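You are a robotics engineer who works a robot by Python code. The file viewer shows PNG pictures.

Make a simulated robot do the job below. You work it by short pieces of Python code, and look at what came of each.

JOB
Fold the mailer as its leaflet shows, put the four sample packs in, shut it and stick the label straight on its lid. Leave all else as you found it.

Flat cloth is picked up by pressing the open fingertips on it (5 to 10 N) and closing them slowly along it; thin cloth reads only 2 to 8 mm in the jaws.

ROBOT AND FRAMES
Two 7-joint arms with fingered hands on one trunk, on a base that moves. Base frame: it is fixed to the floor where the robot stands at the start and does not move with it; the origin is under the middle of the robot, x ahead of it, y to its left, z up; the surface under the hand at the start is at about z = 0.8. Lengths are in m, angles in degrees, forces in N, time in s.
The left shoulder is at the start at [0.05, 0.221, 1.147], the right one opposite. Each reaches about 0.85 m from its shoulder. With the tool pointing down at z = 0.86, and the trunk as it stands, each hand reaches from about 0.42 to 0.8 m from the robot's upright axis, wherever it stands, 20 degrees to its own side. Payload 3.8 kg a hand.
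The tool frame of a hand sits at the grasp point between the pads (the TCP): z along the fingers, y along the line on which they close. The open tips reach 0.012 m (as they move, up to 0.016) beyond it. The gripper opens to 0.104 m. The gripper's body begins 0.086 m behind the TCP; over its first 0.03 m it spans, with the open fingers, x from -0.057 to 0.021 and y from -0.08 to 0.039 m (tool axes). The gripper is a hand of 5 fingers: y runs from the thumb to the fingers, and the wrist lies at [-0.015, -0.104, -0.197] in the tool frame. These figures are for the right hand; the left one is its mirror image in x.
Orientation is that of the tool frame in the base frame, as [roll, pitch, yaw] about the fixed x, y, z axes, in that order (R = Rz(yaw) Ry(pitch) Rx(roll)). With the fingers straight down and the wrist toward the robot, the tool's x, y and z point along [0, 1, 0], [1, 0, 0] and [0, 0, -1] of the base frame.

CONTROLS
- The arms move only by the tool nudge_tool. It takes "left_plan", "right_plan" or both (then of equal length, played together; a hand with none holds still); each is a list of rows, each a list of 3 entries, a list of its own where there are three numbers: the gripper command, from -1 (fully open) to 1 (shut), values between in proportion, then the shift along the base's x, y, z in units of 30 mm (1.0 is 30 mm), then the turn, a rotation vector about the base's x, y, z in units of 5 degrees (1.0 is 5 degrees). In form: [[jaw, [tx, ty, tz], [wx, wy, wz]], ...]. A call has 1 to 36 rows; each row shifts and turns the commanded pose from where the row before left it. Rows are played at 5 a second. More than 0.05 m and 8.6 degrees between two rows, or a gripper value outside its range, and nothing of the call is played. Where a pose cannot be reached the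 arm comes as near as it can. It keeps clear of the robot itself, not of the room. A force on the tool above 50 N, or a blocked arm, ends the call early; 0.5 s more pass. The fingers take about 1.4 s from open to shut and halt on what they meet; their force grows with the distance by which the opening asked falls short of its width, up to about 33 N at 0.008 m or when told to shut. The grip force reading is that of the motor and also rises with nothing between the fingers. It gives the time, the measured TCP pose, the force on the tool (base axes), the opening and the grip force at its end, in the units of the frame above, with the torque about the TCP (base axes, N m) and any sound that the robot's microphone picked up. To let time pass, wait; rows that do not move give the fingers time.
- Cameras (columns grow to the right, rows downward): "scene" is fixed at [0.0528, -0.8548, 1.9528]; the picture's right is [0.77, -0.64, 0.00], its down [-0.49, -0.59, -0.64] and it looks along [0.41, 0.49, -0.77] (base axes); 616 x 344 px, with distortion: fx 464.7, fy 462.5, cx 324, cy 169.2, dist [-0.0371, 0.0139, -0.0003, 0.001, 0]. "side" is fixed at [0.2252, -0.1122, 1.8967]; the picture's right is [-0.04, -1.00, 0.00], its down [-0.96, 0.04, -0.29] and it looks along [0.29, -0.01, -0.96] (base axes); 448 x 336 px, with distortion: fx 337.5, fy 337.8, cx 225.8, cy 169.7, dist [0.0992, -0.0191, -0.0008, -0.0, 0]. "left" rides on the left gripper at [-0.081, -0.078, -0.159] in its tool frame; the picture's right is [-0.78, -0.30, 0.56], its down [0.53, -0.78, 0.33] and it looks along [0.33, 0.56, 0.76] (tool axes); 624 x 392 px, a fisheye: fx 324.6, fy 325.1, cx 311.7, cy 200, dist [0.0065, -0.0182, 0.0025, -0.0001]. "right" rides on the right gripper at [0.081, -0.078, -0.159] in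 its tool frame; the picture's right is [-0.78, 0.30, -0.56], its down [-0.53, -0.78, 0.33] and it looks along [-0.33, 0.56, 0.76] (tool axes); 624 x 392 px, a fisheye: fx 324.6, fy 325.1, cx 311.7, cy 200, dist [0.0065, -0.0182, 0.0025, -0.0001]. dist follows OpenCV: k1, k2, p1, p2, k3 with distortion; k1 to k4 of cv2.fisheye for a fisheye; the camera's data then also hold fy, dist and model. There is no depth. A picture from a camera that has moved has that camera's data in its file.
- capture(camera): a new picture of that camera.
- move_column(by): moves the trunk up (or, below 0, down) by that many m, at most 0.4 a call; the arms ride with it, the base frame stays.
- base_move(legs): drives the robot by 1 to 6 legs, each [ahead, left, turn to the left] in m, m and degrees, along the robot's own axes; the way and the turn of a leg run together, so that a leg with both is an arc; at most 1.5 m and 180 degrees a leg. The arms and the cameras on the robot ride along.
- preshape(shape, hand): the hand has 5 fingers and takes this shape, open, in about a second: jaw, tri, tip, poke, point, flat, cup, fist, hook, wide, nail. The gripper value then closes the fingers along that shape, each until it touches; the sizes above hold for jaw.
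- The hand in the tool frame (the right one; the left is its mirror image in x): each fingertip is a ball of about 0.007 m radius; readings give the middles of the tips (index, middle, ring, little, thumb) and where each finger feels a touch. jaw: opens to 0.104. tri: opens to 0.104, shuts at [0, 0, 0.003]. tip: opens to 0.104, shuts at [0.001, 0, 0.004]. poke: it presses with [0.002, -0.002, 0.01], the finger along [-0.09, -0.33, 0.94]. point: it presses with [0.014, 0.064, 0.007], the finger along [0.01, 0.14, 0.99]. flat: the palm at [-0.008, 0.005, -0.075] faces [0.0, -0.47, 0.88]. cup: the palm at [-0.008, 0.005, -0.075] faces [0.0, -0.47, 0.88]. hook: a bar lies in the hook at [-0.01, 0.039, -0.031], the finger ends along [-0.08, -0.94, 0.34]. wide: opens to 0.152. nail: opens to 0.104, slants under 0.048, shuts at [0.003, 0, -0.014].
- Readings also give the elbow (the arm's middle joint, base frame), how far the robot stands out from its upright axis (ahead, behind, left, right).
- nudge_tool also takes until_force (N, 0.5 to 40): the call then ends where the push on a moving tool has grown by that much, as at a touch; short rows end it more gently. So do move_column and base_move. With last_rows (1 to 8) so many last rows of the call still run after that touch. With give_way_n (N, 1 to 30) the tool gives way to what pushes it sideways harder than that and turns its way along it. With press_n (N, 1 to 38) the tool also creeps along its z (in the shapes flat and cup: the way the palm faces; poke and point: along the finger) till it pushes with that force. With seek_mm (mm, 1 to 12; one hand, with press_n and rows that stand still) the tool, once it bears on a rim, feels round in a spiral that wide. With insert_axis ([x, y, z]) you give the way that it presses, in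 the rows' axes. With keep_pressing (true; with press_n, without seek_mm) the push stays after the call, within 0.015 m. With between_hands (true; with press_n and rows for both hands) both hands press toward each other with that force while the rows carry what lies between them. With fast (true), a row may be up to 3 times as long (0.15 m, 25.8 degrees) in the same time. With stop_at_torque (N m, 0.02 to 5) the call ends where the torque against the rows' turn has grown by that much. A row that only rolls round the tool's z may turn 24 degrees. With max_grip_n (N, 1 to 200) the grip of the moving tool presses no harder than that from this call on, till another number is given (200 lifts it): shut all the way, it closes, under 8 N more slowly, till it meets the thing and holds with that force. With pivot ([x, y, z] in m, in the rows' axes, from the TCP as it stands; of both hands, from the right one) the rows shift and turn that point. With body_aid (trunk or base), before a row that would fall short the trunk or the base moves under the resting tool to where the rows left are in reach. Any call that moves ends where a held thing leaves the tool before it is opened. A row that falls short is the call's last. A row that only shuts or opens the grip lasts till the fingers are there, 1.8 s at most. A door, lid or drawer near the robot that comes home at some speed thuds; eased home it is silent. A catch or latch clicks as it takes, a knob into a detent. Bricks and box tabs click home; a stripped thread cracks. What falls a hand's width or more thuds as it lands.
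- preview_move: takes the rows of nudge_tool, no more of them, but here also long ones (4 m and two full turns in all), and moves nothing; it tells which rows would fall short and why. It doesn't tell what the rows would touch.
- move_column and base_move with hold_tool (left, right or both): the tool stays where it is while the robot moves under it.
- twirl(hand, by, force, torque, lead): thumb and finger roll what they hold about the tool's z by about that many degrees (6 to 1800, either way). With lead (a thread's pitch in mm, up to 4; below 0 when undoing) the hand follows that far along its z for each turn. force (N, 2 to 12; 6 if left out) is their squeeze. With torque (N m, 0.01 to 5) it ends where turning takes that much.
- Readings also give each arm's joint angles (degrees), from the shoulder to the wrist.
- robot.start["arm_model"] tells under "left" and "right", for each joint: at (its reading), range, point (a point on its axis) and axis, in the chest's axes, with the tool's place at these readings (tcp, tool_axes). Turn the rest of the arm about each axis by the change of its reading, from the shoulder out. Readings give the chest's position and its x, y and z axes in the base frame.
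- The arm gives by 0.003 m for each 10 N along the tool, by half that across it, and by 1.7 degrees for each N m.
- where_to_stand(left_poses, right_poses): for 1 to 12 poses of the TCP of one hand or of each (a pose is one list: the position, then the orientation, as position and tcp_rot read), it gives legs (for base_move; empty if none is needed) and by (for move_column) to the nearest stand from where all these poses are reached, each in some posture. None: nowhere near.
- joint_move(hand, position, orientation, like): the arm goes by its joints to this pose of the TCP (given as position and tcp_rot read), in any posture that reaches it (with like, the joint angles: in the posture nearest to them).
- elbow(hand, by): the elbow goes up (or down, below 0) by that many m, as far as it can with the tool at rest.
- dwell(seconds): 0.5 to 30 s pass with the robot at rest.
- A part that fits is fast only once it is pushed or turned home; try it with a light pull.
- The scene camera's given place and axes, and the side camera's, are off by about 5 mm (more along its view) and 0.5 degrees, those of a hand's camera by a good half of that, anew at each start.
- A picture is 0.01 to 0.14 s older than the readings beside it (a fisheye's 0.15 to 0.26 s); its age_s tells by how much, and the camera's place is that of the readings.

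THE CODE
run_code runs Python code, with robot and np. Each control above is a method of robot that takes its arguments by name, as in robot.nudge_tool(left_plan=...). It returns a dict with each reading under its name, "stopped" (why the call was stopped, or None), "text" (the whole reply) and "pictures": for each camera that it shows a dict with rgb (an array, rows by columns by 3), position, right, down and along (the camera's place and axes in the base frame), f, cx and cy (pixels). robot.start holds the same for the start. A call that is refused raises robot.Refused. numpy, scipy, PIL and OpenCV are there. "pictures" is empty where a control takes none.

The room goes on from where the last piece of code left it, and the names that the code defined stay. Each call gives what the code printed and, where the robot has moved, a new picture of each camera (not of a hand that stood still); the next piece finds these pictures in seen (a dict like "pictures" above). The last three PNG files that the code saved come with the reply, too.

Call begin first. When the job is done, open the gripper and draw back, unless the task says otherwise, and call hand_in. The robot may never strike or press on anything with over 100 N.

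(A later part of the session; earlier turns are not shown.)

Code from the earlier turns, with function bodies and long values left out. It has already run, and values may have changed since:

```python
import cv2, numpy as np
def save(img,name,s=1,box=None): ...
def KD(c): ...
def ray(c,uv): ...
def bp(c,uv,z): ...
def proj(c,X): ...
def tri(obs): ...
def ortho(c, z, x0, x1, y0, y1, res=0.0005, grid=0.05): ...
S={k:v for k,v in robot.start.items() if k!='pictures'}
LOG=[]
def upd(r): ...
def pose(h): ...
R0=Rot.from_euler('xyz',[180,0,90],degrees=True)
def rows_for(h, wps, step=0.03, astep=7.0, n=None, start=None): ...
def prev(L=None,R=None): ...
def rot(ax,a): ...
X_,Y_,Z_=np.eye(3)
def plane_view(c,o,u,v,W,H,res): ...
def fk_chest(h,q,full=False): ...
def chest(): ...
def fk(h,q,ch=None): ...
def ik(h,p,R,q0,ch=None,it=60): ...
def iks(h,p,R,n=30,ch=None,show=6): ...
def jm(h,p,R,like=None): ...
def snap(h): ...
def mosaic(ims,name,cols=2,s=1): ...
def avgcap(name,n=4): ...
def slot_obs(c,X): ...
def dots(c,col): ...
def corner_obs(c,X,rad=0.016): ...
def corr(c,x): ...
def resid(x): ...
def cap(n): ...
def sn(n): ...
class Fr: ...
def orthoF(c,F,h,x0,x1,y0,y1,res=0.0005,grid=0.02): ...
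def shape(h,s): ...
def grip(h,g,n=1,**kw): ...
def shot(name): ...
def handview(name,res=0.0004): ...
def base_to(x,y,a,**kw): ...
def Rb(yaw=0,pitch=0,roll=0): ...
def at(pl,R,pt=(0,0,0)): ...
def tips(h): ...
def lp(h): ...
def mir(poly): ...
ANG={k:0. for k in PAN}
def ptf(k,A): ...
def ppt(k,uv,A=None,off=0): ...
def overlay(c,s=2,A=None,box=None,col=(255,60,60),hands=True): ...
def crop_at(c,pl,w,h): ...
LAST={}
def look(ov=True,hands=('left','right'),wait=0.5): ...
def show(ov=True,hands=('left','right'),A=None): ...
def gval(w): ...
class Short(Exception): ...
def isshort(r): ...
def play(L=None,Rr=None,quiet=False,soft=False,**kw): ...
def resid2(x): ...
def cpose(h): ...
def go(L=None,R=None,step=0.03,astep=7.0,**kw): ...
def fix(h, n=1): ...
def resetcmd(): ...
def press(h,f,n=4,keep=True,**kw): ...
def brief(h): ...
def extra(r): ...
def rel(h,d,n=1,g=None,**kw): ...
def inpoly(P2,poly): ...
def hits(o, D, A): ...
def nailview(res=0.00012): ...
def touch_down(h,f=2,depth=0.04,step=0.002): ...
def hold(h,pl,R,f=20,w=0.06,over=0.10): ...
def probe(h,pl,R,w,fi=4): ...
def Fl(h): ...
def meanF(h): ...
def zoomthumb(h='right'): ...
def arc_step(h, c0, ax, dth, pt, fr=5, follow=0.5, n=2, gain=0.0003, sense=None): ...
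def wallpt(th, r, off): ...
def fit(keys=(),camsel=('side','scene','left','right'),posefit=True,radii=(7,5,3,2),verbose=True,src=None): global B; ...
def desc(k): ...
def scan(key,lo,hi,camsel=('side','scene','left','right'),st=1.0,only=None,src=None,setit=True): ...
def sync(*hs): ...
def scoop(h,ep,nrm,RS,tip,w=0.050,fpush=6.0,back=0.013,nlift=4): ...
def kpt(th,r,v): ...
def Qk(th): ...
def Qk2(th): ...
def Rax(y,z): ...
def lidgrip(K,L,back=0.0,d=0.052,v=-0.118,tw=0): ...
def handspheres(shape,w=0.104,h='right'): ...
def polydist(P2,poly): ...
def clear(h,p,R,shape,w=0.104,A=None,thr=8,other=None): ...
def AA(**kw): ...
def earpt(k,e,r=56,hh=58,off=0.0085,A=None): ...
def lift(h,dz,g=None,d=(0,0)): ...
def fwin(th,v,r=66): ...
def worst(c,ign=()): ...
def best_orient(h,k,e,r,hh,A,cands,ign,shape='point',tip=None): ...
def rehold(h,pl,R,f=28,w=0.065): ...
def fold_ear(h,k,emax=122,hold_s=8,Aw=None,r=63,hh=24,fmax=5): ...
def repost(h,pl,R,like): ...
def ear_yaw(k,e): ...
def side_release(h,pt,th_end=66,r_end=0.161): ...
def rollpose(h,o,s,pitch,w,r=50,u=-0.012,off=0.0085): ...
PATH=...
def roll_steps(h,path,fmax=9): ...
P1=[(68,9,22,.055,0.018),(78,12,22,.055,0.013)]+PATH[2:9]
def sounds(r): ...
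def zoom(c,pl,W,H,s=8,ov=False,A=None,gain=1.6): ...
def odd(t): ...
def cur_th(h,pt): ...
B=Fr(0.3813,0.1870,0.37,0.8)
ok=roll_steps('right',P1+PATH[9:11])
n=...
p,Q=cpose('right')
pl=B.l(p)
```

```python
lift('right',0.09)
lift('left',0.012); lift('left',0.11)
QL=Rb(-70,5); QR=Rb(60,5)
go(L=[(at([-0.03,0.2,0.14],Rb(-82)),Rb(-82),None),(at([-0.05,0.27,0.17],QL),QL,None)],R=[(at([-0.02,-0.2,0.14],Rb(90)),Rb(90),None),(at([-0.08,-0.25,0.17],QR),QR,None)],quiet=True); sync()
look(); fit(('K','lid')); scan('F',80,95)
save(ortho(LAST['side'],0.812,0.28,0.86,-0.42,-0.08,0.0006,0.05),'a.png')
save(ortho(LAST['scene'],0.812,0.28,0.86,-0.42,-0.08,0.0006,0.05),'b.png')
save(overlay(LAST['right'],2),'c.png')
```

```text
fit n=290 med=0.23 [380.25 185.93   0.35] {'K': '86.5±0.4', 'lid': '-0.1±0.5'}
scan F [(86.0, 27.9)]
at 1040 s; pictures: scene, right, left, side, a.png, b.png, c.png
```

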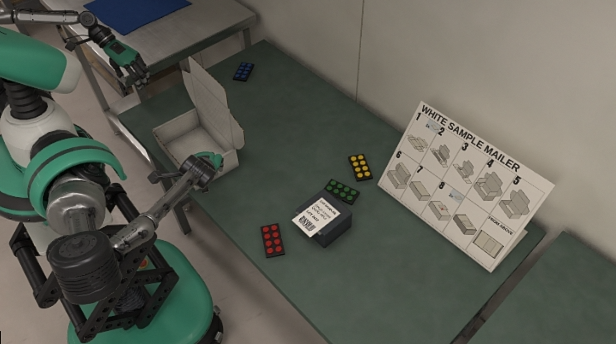

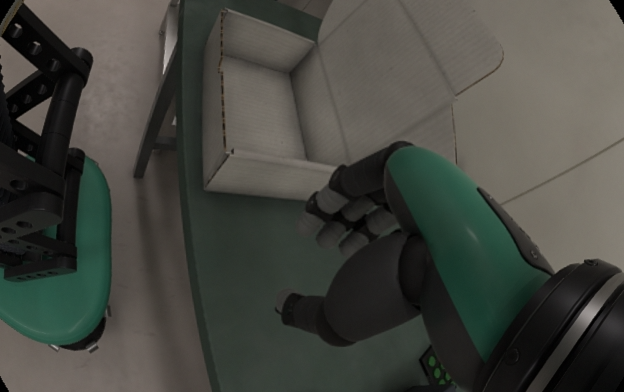

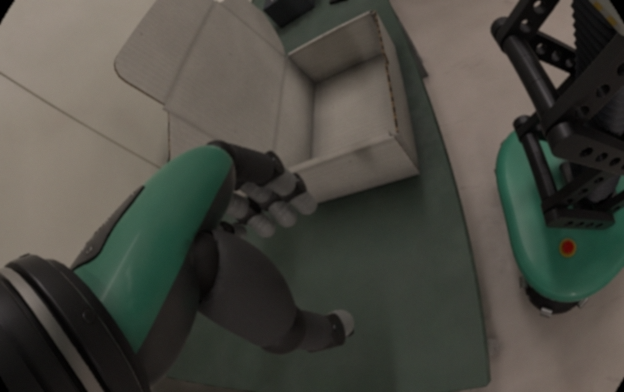

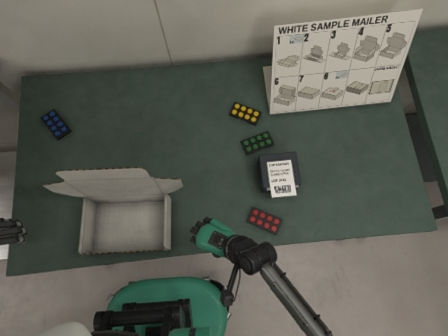

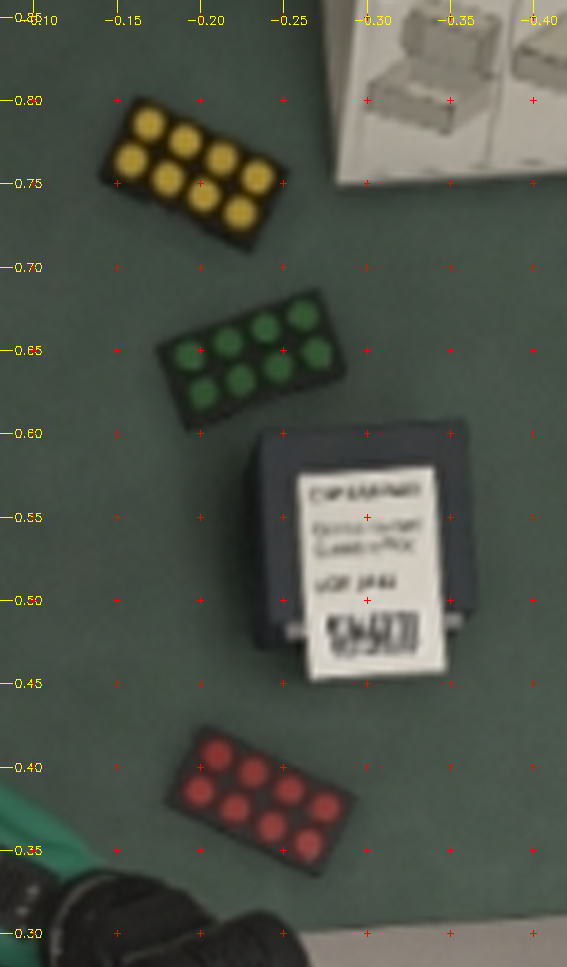

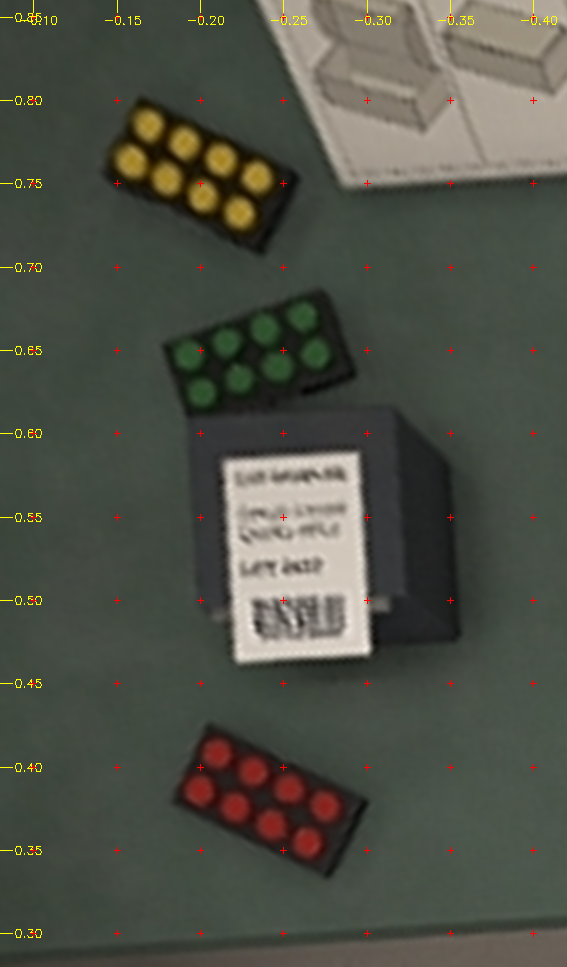

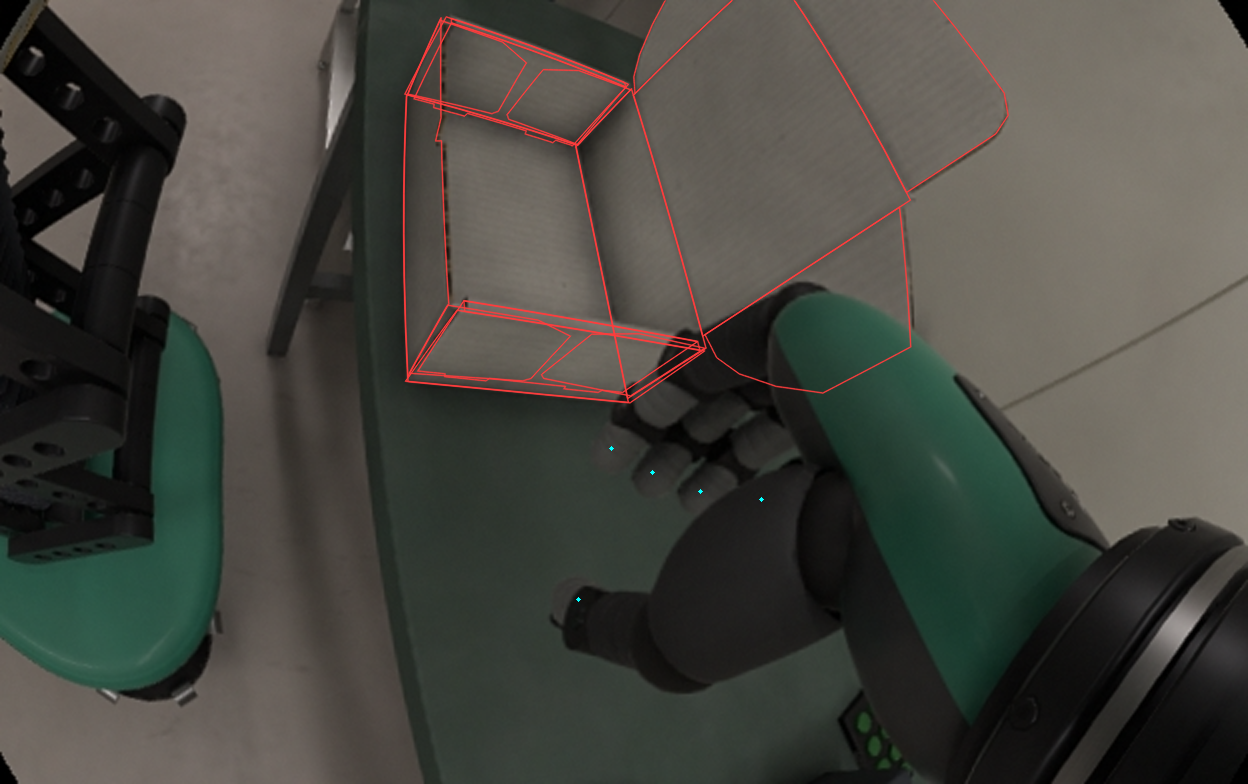

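```python
PK={}
guess={'yellow':(0.758,-0.197),'green':(0.648,-0.232),'red':(0.380,-0.236),'blue':(0.74,0.45)}
def findpack(col,g,cams=('side','scene'),z=0.812):
    out=[]
    for n in cams:
        d=dots(LAST[n],col)
        if len(d)==0: continue
        P=bp(LAST[n],d[:,:2],z); P=P[np.hypot(P[:,0]-g[0],P[:,1]-g[1])<0.06]
        if len(P)<4: print(col,n,len(P)); continue
        m=P[:,:2].mean(0); w,V=np.linalg.eigh(np.cov((P[:,:2]-m).T)); a=np.degrees(np.arctan2(V[1,1],V[0,1]))%180
        print(col,n,len(P),np.round(m,4),round(a,1))
        if len(P)==8: out.append([m[0],m[1],a])
    return np.mean(out,0) if out else None
for col,g in guess.items(): PK[col]=findpack(col,g)
print(PK)
def Rw(yaw,pitch=0,roll=0): return rot(Z_,yaw)*rot(Y_,-pitch)*rot(X_,roll)*R0
x,y,a=PK['red']; Q=Rw(a-90)
print(S['right_joint angles']); o=iks('right',np.array([x,y,0.814]),Q)
o=iks('right',np.array([x,y,0.95]),Q)
```

```text
yellow side 8 [ 0.7591 -0.1966] 64.2
yellow scene 8 [ 0.7586 -0.1963] 64.6
green side 1
green scene 8 [ 0.6469 -0.2319] 109.0
red side 8 [ 0.3809 -0.2366] 63.8
red scene 8 [ 0.3813 -0.2373] 64.2
blue side 8 [0.7395 0.4532] 37.6
blue scene 5 [0.7314 0.4448] 26.6
{'yellow': array([ 0.7588, -0.1964, 64.4297]), 'green': array([  0.6469,  -0.2319, 109.0177]), 'red': array([ 0.3811, -0.2369, 64.0055]), 'blue': array([ 0.7395,  0.4532, 37.6207])}
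[47.2, 117.0, -48.4, 143.7, 128.8, -35.9, -45.1]
15.7 [-34.  60.  22. 128.  28. -65.  58.] elbow [-0.03 -0.32  1.04]
15.7 [-21.  39.  21. 128.  22. -74.  38.] elbow [-0.04 -0.25  0.95]
15.7 [ -3.   3.  29. 128.   7. -83.   3.] elbow [ 0.01 -0.08  0.87]
15.7 [ -2.   1.  30. 128.   6. -83.   1.] elbow [ 0.01 -0.08  0.87]
15.7 [-11.  18.  24. 128.  14. -80.  18.] elbow [-0.02 -0.16  0.89]
15.6 [ 26. 100. -54. 128.  30. -49.  92.] elbow [ 0.05 -0.35  1.19]
7.8 [-58.  71.  65. 136.  53. -74.  59.] elbow [-0.02 -0.34  1.12]
7.8 [-22.  58.  37. 136.  45. -88.  47.] elbow [-0.01 -0.31  1.03]
7.8 [-23.  59.  38. 136.  45. -87.  48.] elbow [-0.01 -0.32  1.03]
7.8 [-17.  54.  35. 136.  42. -91.  44.] elbow [-0.   -0.3   1.01]
7.8 [ -5.  42.  30. 136.  35. -99.  34.] elbow [ 0.02 -0.26  0.96]
7.8 [  -2.   38.   29.  136.   31. -101.   30.] elbow [ 0.03 -0.25  0.94]
at 1040 s; pictures: none, as the robot has not moved
```

```python
def jpath(h,q1,n=7):
    q0=np.array(S[h+'_joint angles'])
    for t in np.linspace(0,1,n):
        tp,TR,pts,_=fk(h,q0+(np.array(q1)-q0)*t); print(np.round(tp,3),np.round(pts[3],2),end=' | ')
    print()
base_to(-0.06,0.12,0); sync()
x,y,a=PK['red']; Q=Rw(a-90); p=np.array([x,y,0.96])+Q.apply([0.006,0,0])
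q,e=ik('right',p,Q,[-5,45,25,125,35,-95,35]); print(np.round(q),e); jpath('right',q)
jm('right',p,Q,q); sync('right'); grip('right',gval(0.068),3)
look(ov=False); print(findpack('red',guess['red'],('right',)))
```

```text
base [-0.061, 0.1142, 0.0]
[  14.   50.    6.  131.   33. -102.   47.] 4.108318489897467e-06
[ 0.253 -0.118  0.97 ] [-0.07 -0.38  1.26] | [ 0.256 -0.108  0.956] [-0.03 -0.39  1.23] | [ 0.278 -0.11   0.95 ] [ 0.   -0.4   1.18] | [ 0.314 -0.119  0.953] [ 0.03 -0.4   1.13] | [ 0.352 -0.139  0.962] [ 0.04 -0.38  1.08] | [ 0.379 -0.176  0.968] [ 0.05 -0.36  1.03] | [ 0.384 -0.232  0.96 ] [ 0.04 -0.33  0.98] | 
  R loc=[   1.1 -417.9  159.9] ypr=[-26.2  -0.1   0. ] F=[ 1.1  0.2 -0.2] T=[0.02, 0.02, 0.02] open=0.0312 gf=0.1 q=[  13   54    5  131   35 -100   49]
     idx [  24.7 -423.   155.9] thb [ -21.3 -406.4  157.4] touch {}
  q [13.4, 53.7, 5.2, 131.2, 35.4, -99.9, 49.3]
  R loc=[   1.  -417.8  159.7] ypr=[-26.2  -0.2  -0.1] F=[ 0.2 -0.2 -0.2] T=[-0.01, -0.03, -0.04] open=0.0697 gf=0.2 q=[  13   54    5  131   35 -100   49]
     idx [  40.6 -430.1  155.1] thb [ -36.1 -399.1  156.9] touch {}
red right 8 [ 0.3819 -0.2366] 64.8
[ 0.3819 -0.2366 64.7881]
at 1048 s; pictures: scene, right, left, side, a.png, b.png, c.png
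```

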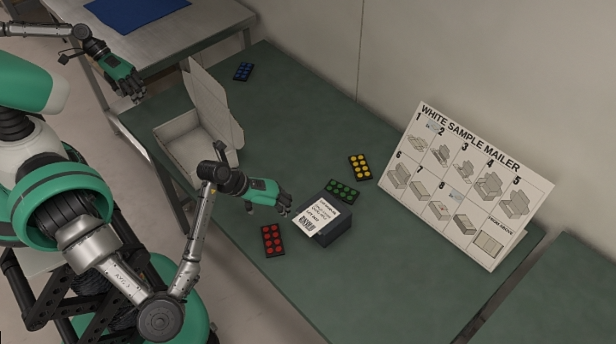

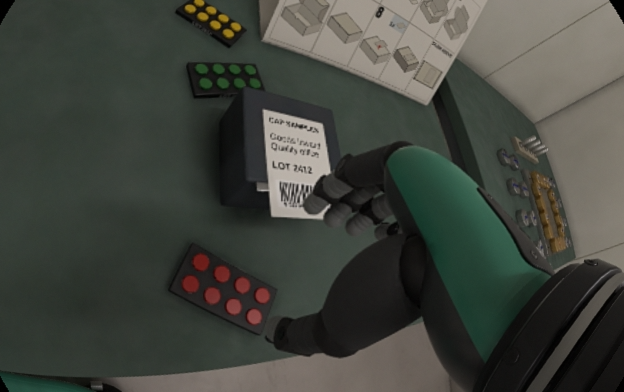

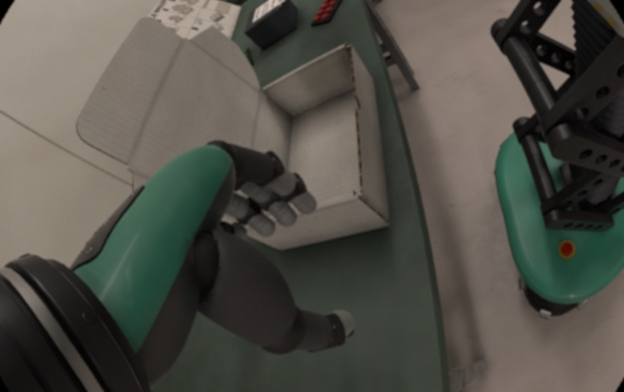

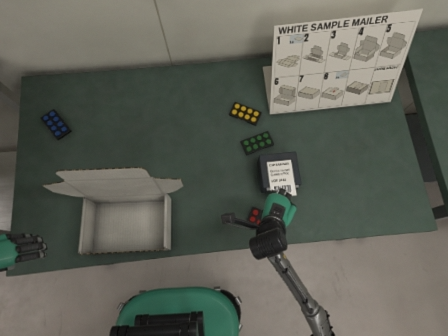

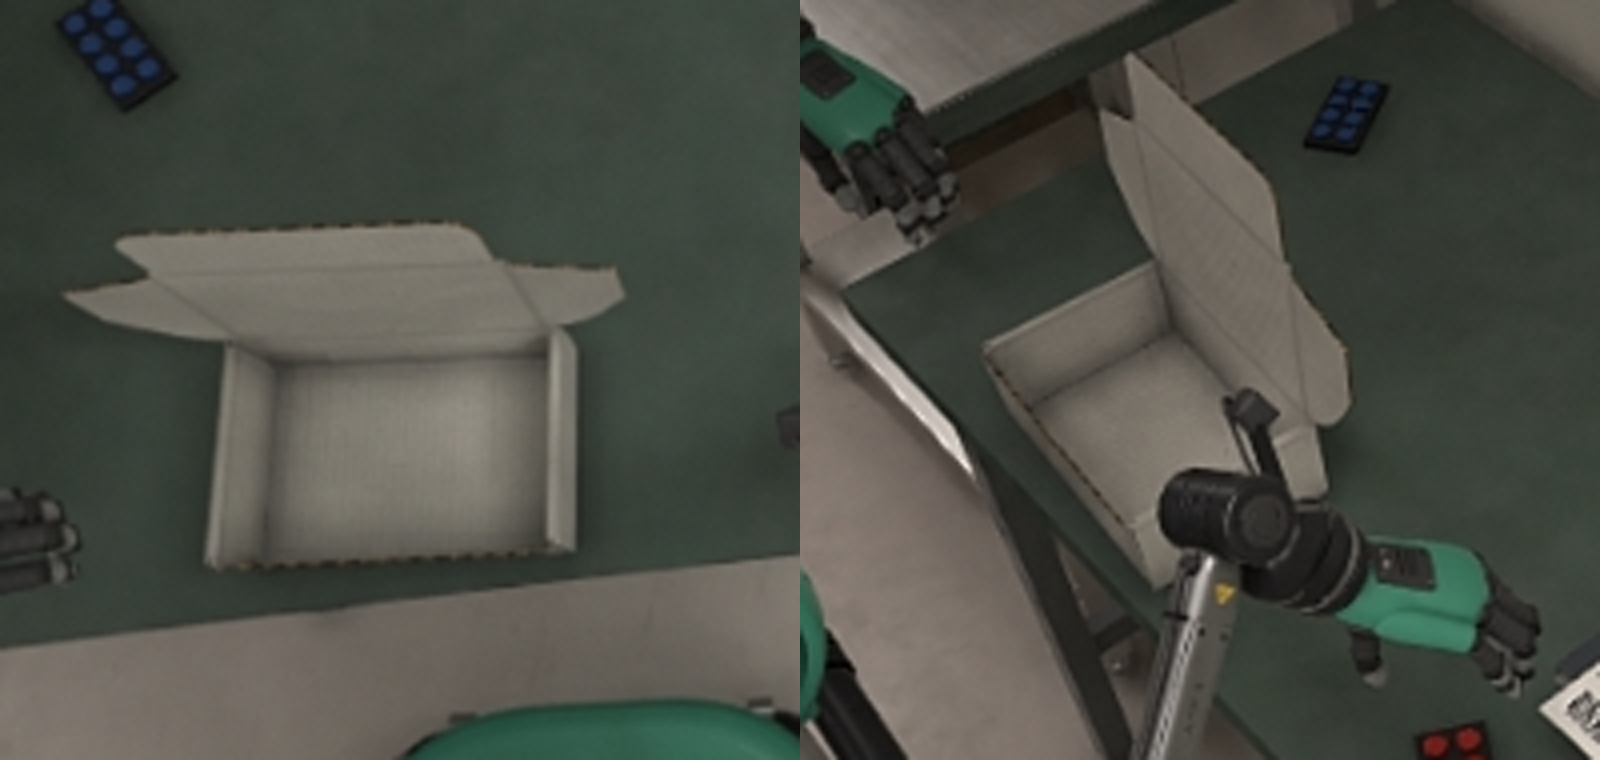

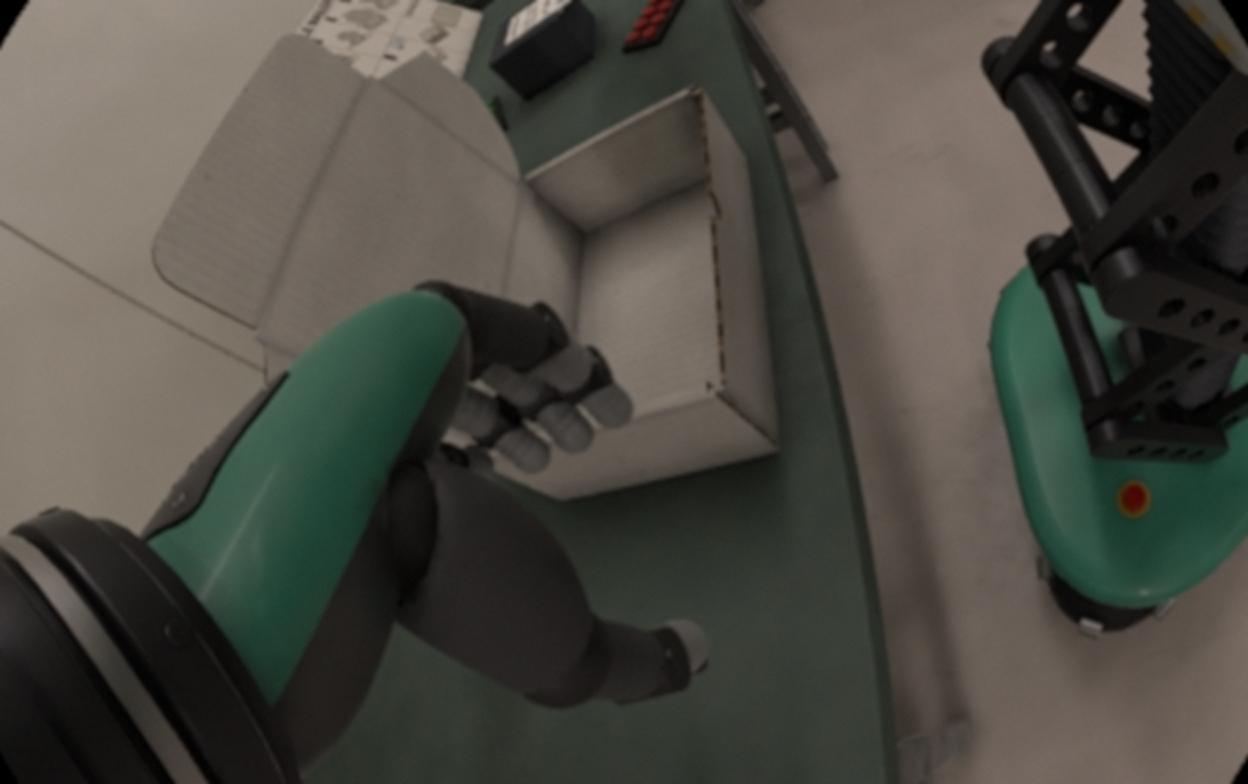

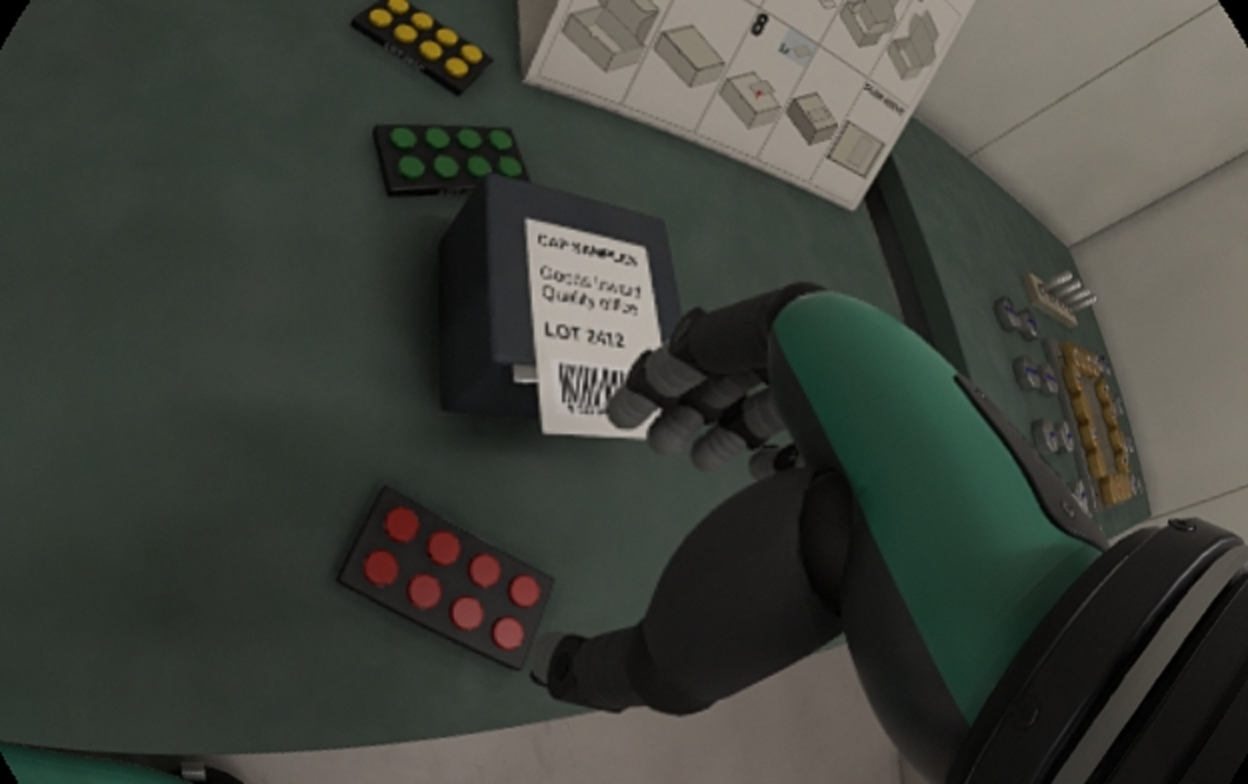

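```python
OLD={n:LAST[n] for n in LAST}
def white_quad(c,z,box,res=0.00025,thr=None):
    x0,x1,y0,y1=box; im=ortho(c,z,x0,x1,y0,y1,res,0); return im
# corners in the right picture (2x display coords) and the scene picture
cr={'FL':(527,219),'FR':(644,246),'NL':(543,433)}
sc={'FL':(0.586,-0.214),'FR':(0.589,-0.295),'NL':(0.4625,-0.221),'NR':(0.467,-0.303)}
sd={'FL':(0.5755,-0.259),'FR':(0.580,-0.340),'NL':(0.4515,-0.2655),'NR':(0.457,-0.347)}
LAB={}
for k in sc:
    obs=[(LAST['scene'],proj(LAST['scene'],np.array([[*sc[k],0.812]]))[0]),(LAST['side'],proj(LAST['side'],np.array([[*sd[k],0.812]]))[0])]
    if k in cr: obs.append((LAST['right'],(np.array(cr[k])+0.5)/2-0.5))
    X,e=tri(obs); LAB[k]=X; print(k,np.round(X,4),np.round(e,4))
x,y,a=PK['red']; Q=Rw(a-90)
for dx in (0.006,0,-0.008,-0.015):
    p=np.array([x,y,0.812])+Q.apply([dx,0,0]); nm,C,r=handspheres('jaw',0.066,'right'); X=p+Q.apply(C); low=X[:,2]-r<0.88
    d=polydist(X[low,:2],[LAB[k][:2] for k in('NL','NR','FR','FL')])-r[low]; print(dx,round(d.min(),4),nm[low][np.argmin(d)])
save(ortho(LAST['right'],0.876,0.40,0.62,-0.38,-0.20,0.00025,0.02),'a.png')
```

```text
FL [ 0.5551 -0.2504  0.8757] [0.0011 0.0003 0.001 ]
FR [ 0.5598 -0.326   0.8747] [0.0002 0.0007 0.0007]
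NL [ 0.4394 -0.2564  0.8758] [0.0004 0.0011 0.0008]
NR [ 0.444  -0.3333  0.8745] [0.0003 0.0003]
0.006 0.0054 m
0 0.0081 i
-0.008 0.0109 i
-0.015 0.0143 i
at 1048 s; pictures: a.png
```

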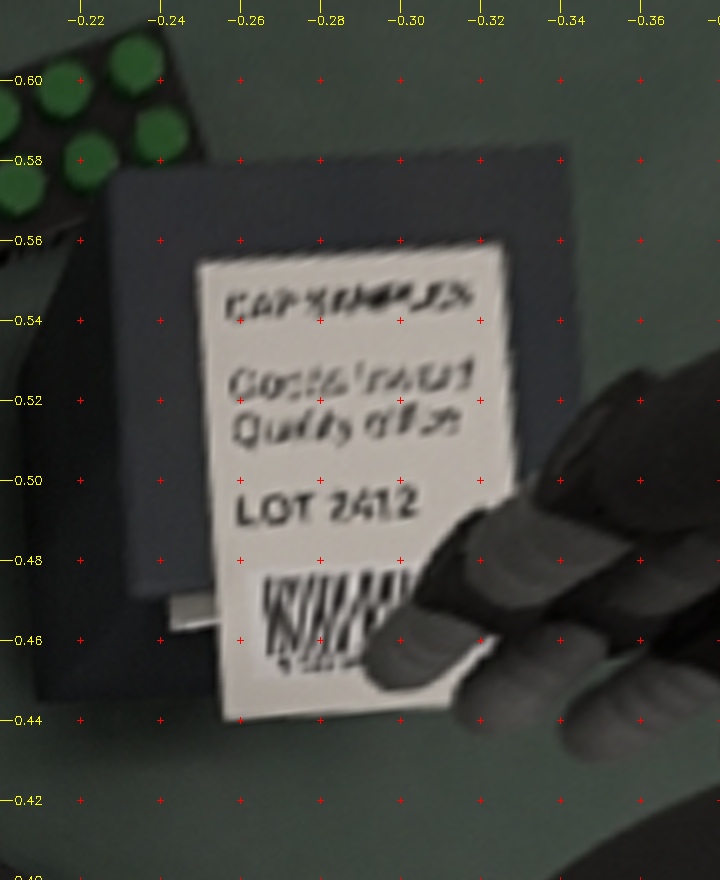

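```python
def pick(h,col,yaw,dx=0.006,w=0.064,f=8,up=0.14):
    K=h[0].upper(); x,y,a=PK[col]; Q=Rw(yaw); p=np.array([x,y,0.8])+Q.apply([dx,0,0])
    go(**{K:[(p+[0,0,up],Q,gval(w))]},quiet=True); sync(h)
    go(**{K:[(p+[0,0,0.03],Q,None)]},step=0.02,quiet=True); fix(h)
    touch_down(h,2,0.022,0.002); sync(h); brief(h)
    if pose(h)[0][2]>0.8145: print('too high'); return False
    rel(h,[0,0,0.001],1,quiet=True)
    grip(h,gval(0.04),4,max_grip_n=f); grip(h,1.0,2,max_grip_n=f)
    if not 0.04<S[h+'_opening']<0.06: print('no grip'); return False
    rel(h,[0,0,0.016],4,quiet=True); brief(h)
    rel(h,[0,0,up-0.03],7,quiet=True); sync(h); brief(h); print(meanF(h))
    return 0.04<S[h+'_opening']<0.06
ok=pick('right','red',PK['red'][2]-90,dx=-0.008)
look(ov=False)
```

```text
R loc=[  -5.  -430.1   29.4] ypr=[-26.4   0.2   0.1] F=[-0.1 -1.   0.9] T=[-0.01, 0.0, 0.01] open=0.0635 gf=0.0 q=[ -5  47   4 126  21 -80  49]
     idx [  32.3 -441.8   27.1] thb [ -39.7 -412.9   25.6] touch {}
  STOPPED stopped in row 11 (right hand): the force on the tool changed by as much as was asked; the
  R loc=[  -7.  -431.5   12.1] ypr=[-26.4   0.2   0.1] F=[-0.1  0.2  1.5] T=[0.02, -0.04, 0.0] open=0.0638 gf=0.1 q=[ -7  46   3 124  19 -77  49]
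     idx [  30.3 -443.2    9.8] thb [ -41.7 -414.3    8.3] touch {'m': [24, -456, 1]}
  R loc=[  -5.6 -429.    11.7] ypr=[-26.4   0.2   0.2] F=[ 0.4 -0.  -0.5] T=[-0.01, 0.0, -0.03] open=0.0474 gf=7.8 q=[ -6  46   3 124  19 -77  49]
     idx [  24.2 -437.4    8. ] thb [ -36.6 -412.     8.1] touch {'i': [19, -435, 8], 'm': [11, -449, 7], 'r': [4, -464, 12], 'T': [-31, -417, 9]}
  R loc=[  -5.6 -428.9   11.7] ypr=[-26.4   0.2   0.1] F=[0.3 0.5 0.2] T=[0.02, 0.03, 0.01] open=0.0474 gf=7.3 q=[ -6  46   3 124  19 -77  49]
     idx [  24.2 -437.3    8. ] thb [ -36.6 -411.9    8.1] touch {'i': [19, -434, 8], 'm': [11, -450, 8], 'r': [3, -463, 12], 'T': [-31, -416, 8]}
  R loc=[  -5.1 -429.5   27.9] ypr=[-26.4   0.2   0.1] F=[ 0.3 -0.1 -0.2] T=[0.0, 0.06, 0.01] open=0.0472 gf=8.9 q=[ -6  47   4 126  21 -80  48]
     idx [  23.2 -437.2   24.6] thb [ -36.4 -413.6   24.7] touch {'i': [20, -435, 25], 'm': [12, -450, 24], 'r': [5, -464, 28], 'T': [-32, -416, 25]}
  R loc=[  -5.  -428.8  138.4] ypr=[-26.4   0.2   0.1] F=[ 0.3 -0.4 -0.5] T=[0.0, -0.05, 0.03] open=0.0481 gf=7.9 q=[  6  51  10 132  32 -96  47]
     idx [  23.3 -436.5  135.1] thb [ -36.3 -412.9  135.2] touch {'i': [19, -435, 134], 'm': [12, -450, 135], 'r': [4, -464, 139], 'T': [-32, -417, 135]}
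[ 0.0685 -0.2504 -0.61  ]
at 1063 s; pictures: scene, right, side, a.png, b.png, c.png
```

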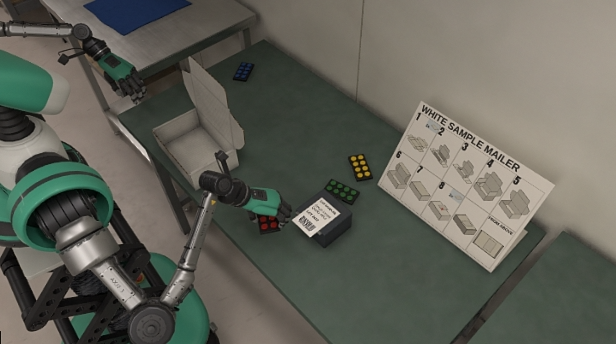

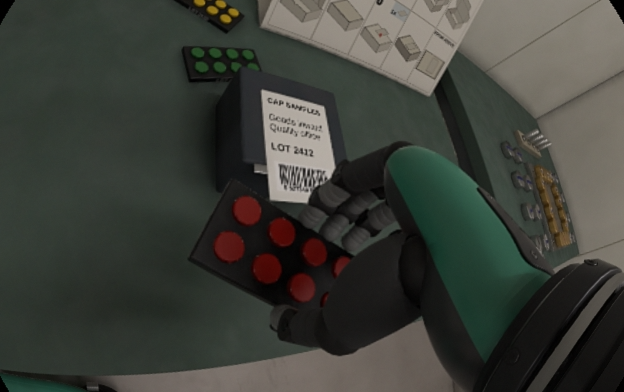

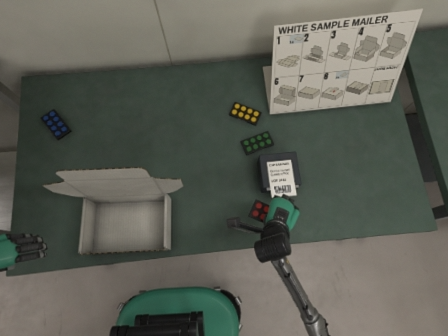

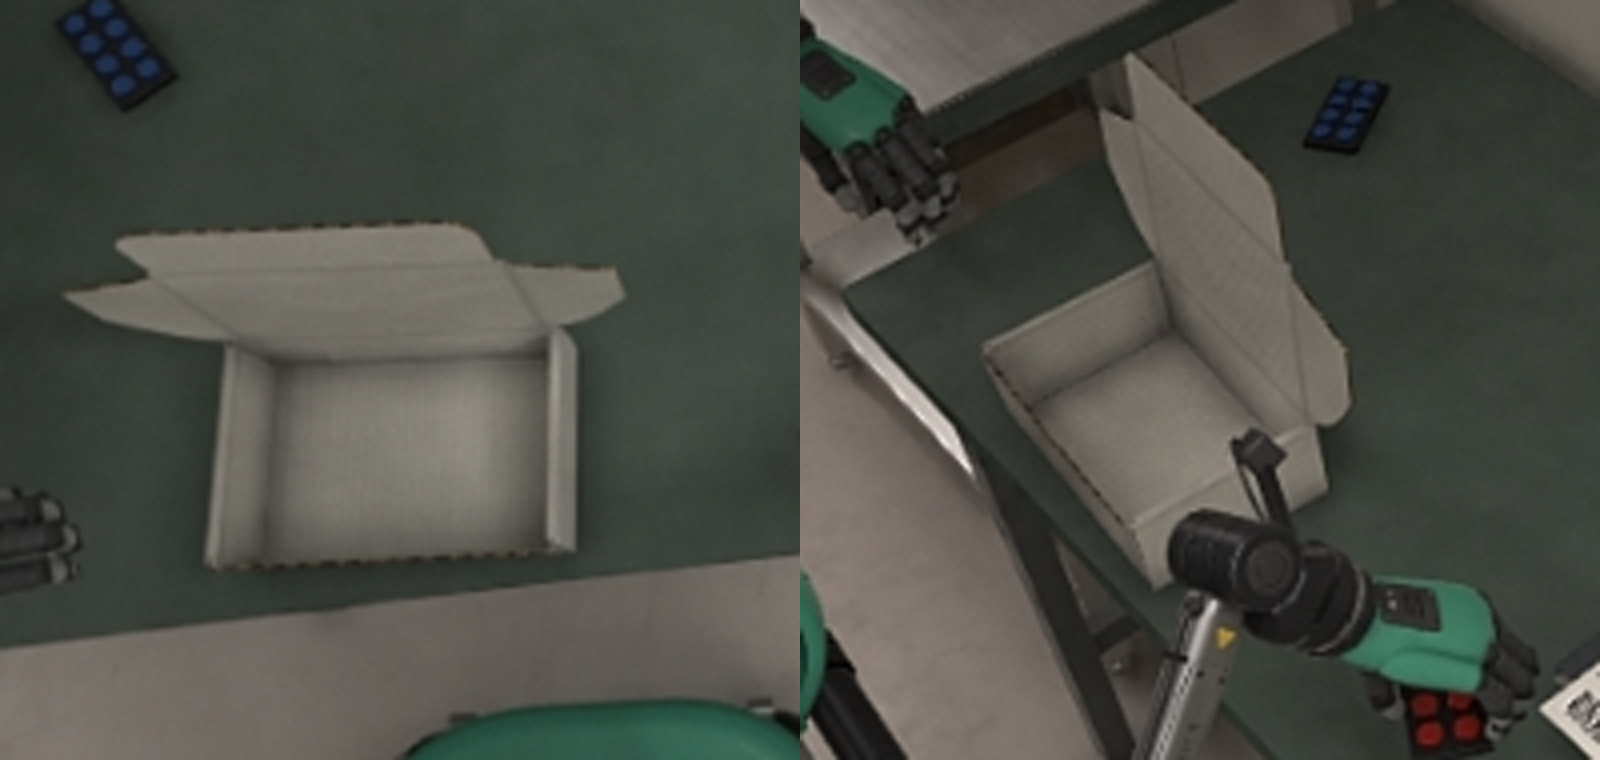

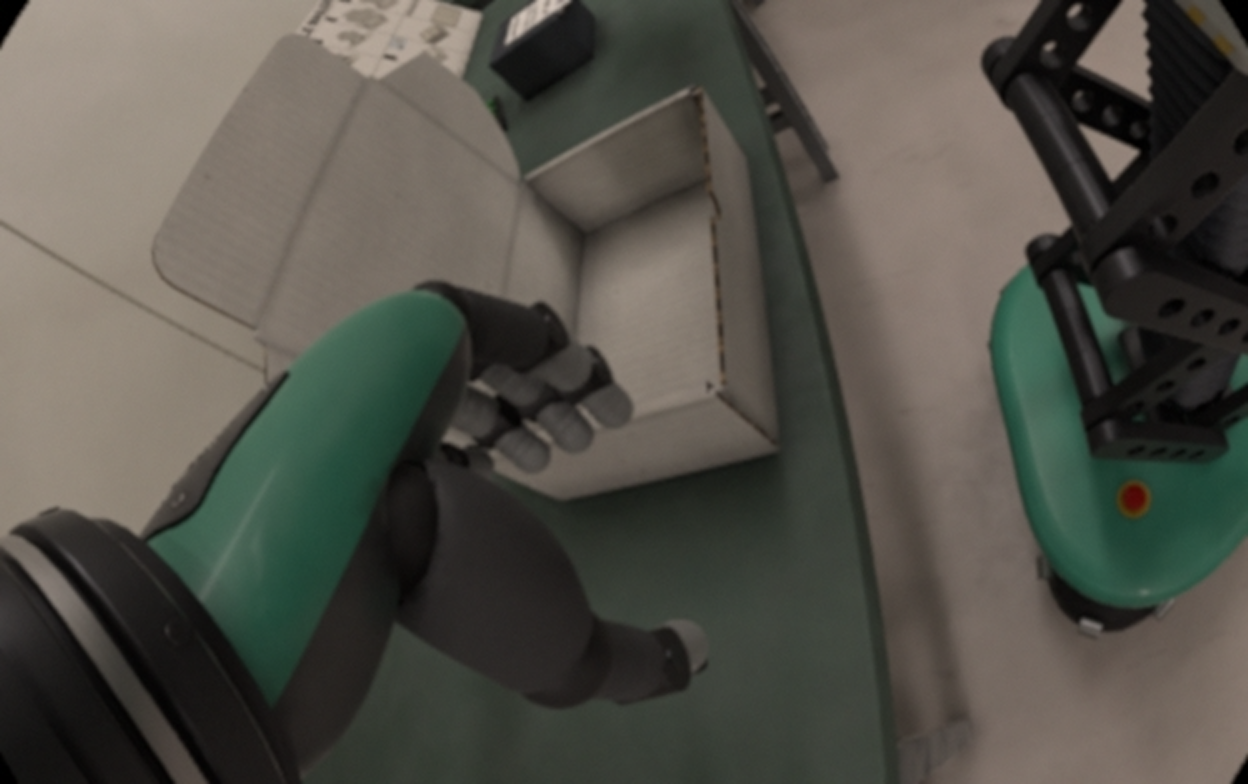

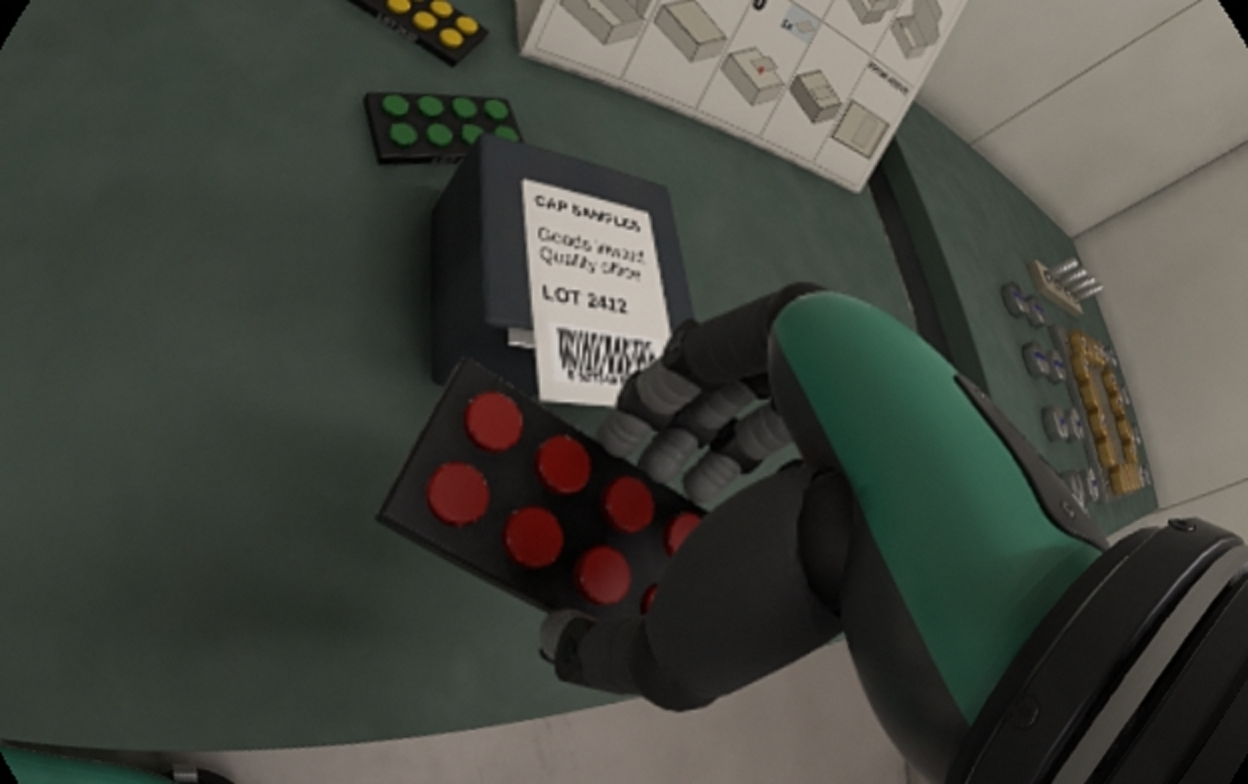

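```python
def place(h,u,v,dx,hz=0.002,yaw=88,via=None):
    K=h[0].upper(); sg=1 if h=='right' else -1; Q=Rb(yaw*sg); pt=np.array([-dx,0,0])
    W=list(via or [])+[(at([u-0.012,-0.24*sg,0.135],Q,pt),Q,None),(at([u-0.008,v,0.13],Q,pt),Q,None)]
    go(**{K:W},quiet=True); sync(h)
    if not 0.04<S[h+'_opening']<0.06: print('lost'); return False
    pe=at([u,v,hz+0.012],Q,pt); print({k:x for k,x in clear(h,pe,Q,'jaw',0.062,thr=12).items() if 'floor' not in k and 'table' not in k})
    go(**{K:[(pe+[0,0,0.014],Q,None)]},step=0.015,quiet=True); fix(h)
    touch_down(h,1.5,0.022,0.002); sync(h); brief(h)
    grip(h,gval(0.061),4,quiet=True); sync(h); lift(h,0.01); lift(h,0.11-hz,d=(-0.008,0))
    return True
fit(('K','lid'))
place('right',0.0,-0.045,-0.008,via=[(at([-0.02,-0.35,0.14],Rb(30)),Rb(30),None)])
Q=Rb(80); go(R=[(at([-0.015,-0.25,0.14],Q),Q,None)],quiet=True); sync('right'); brief('right')
look(); fit(('K','lid')); show()
```

```text
fit n=261 med=0.22 [381.53 185.98   0.37] {'K': '87.6±0.4', 'lid': '-1.2±0.5'}
{}
  R loc=[  6.  -44.9  28. ] ypr=[87.9 -0.2 -0.3] F=[-0.6  0.5 -1.1] T=[0.0, -0.03, 0.0] open=0.0485 gf=7.9 q=[ 44  21 -46  96  64 -78 -39]
     idx [  1.7 -16.5  23.7] thb [  4.4 -80.1  25. ] touch {'i': [2, -21, 25], 'm': [18, -21, 25], 'r': [33, -22, 28], 'T': [4, -75, 25]}
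  STOPPED stopped in row 9 (right hand): the force on the tool changed by as much as was asked; the 
  R loc=[  9.2 -44.7  14.2] ypr=[87.9 -0.2 -0.3] F=[-0.6 -0.7  1.2] T=[0.01, 0.0, 0.0] open=0.0483 gf=8.0 q=[ 43  20 -46  95  64 -77 -41]
     idx [  4.7 -15.7  10.1] thb [  7.6 -79.9  11.2] touch {'i': [3, -20, 9], 'm': [21, -22, 11], 'r': [37, -22, 14], 'T': [8, -75, 12]}
  R loc=[ -14.3 -252.8  140.4] ypr=[79.9  0.1  0.2] F=[ 0.8 -0.2  0.3] T=[0.01, 0.0, -0.02] open=0.0605 gf=0.0 q=[ 35  48 -18 114  86 -90 -40]
     idx [ -13.8 -214.4  136.8] thb [ -20.7 -291.   136.7] touch {}
fit n=247 med=0.22 [381.47 186.18   0.35] {'K': '87.6±0.4', 'lid': '-1.2±0.5'}
at 1083 s; pictures: scene, right, side, a.png, b.png, c.png
```

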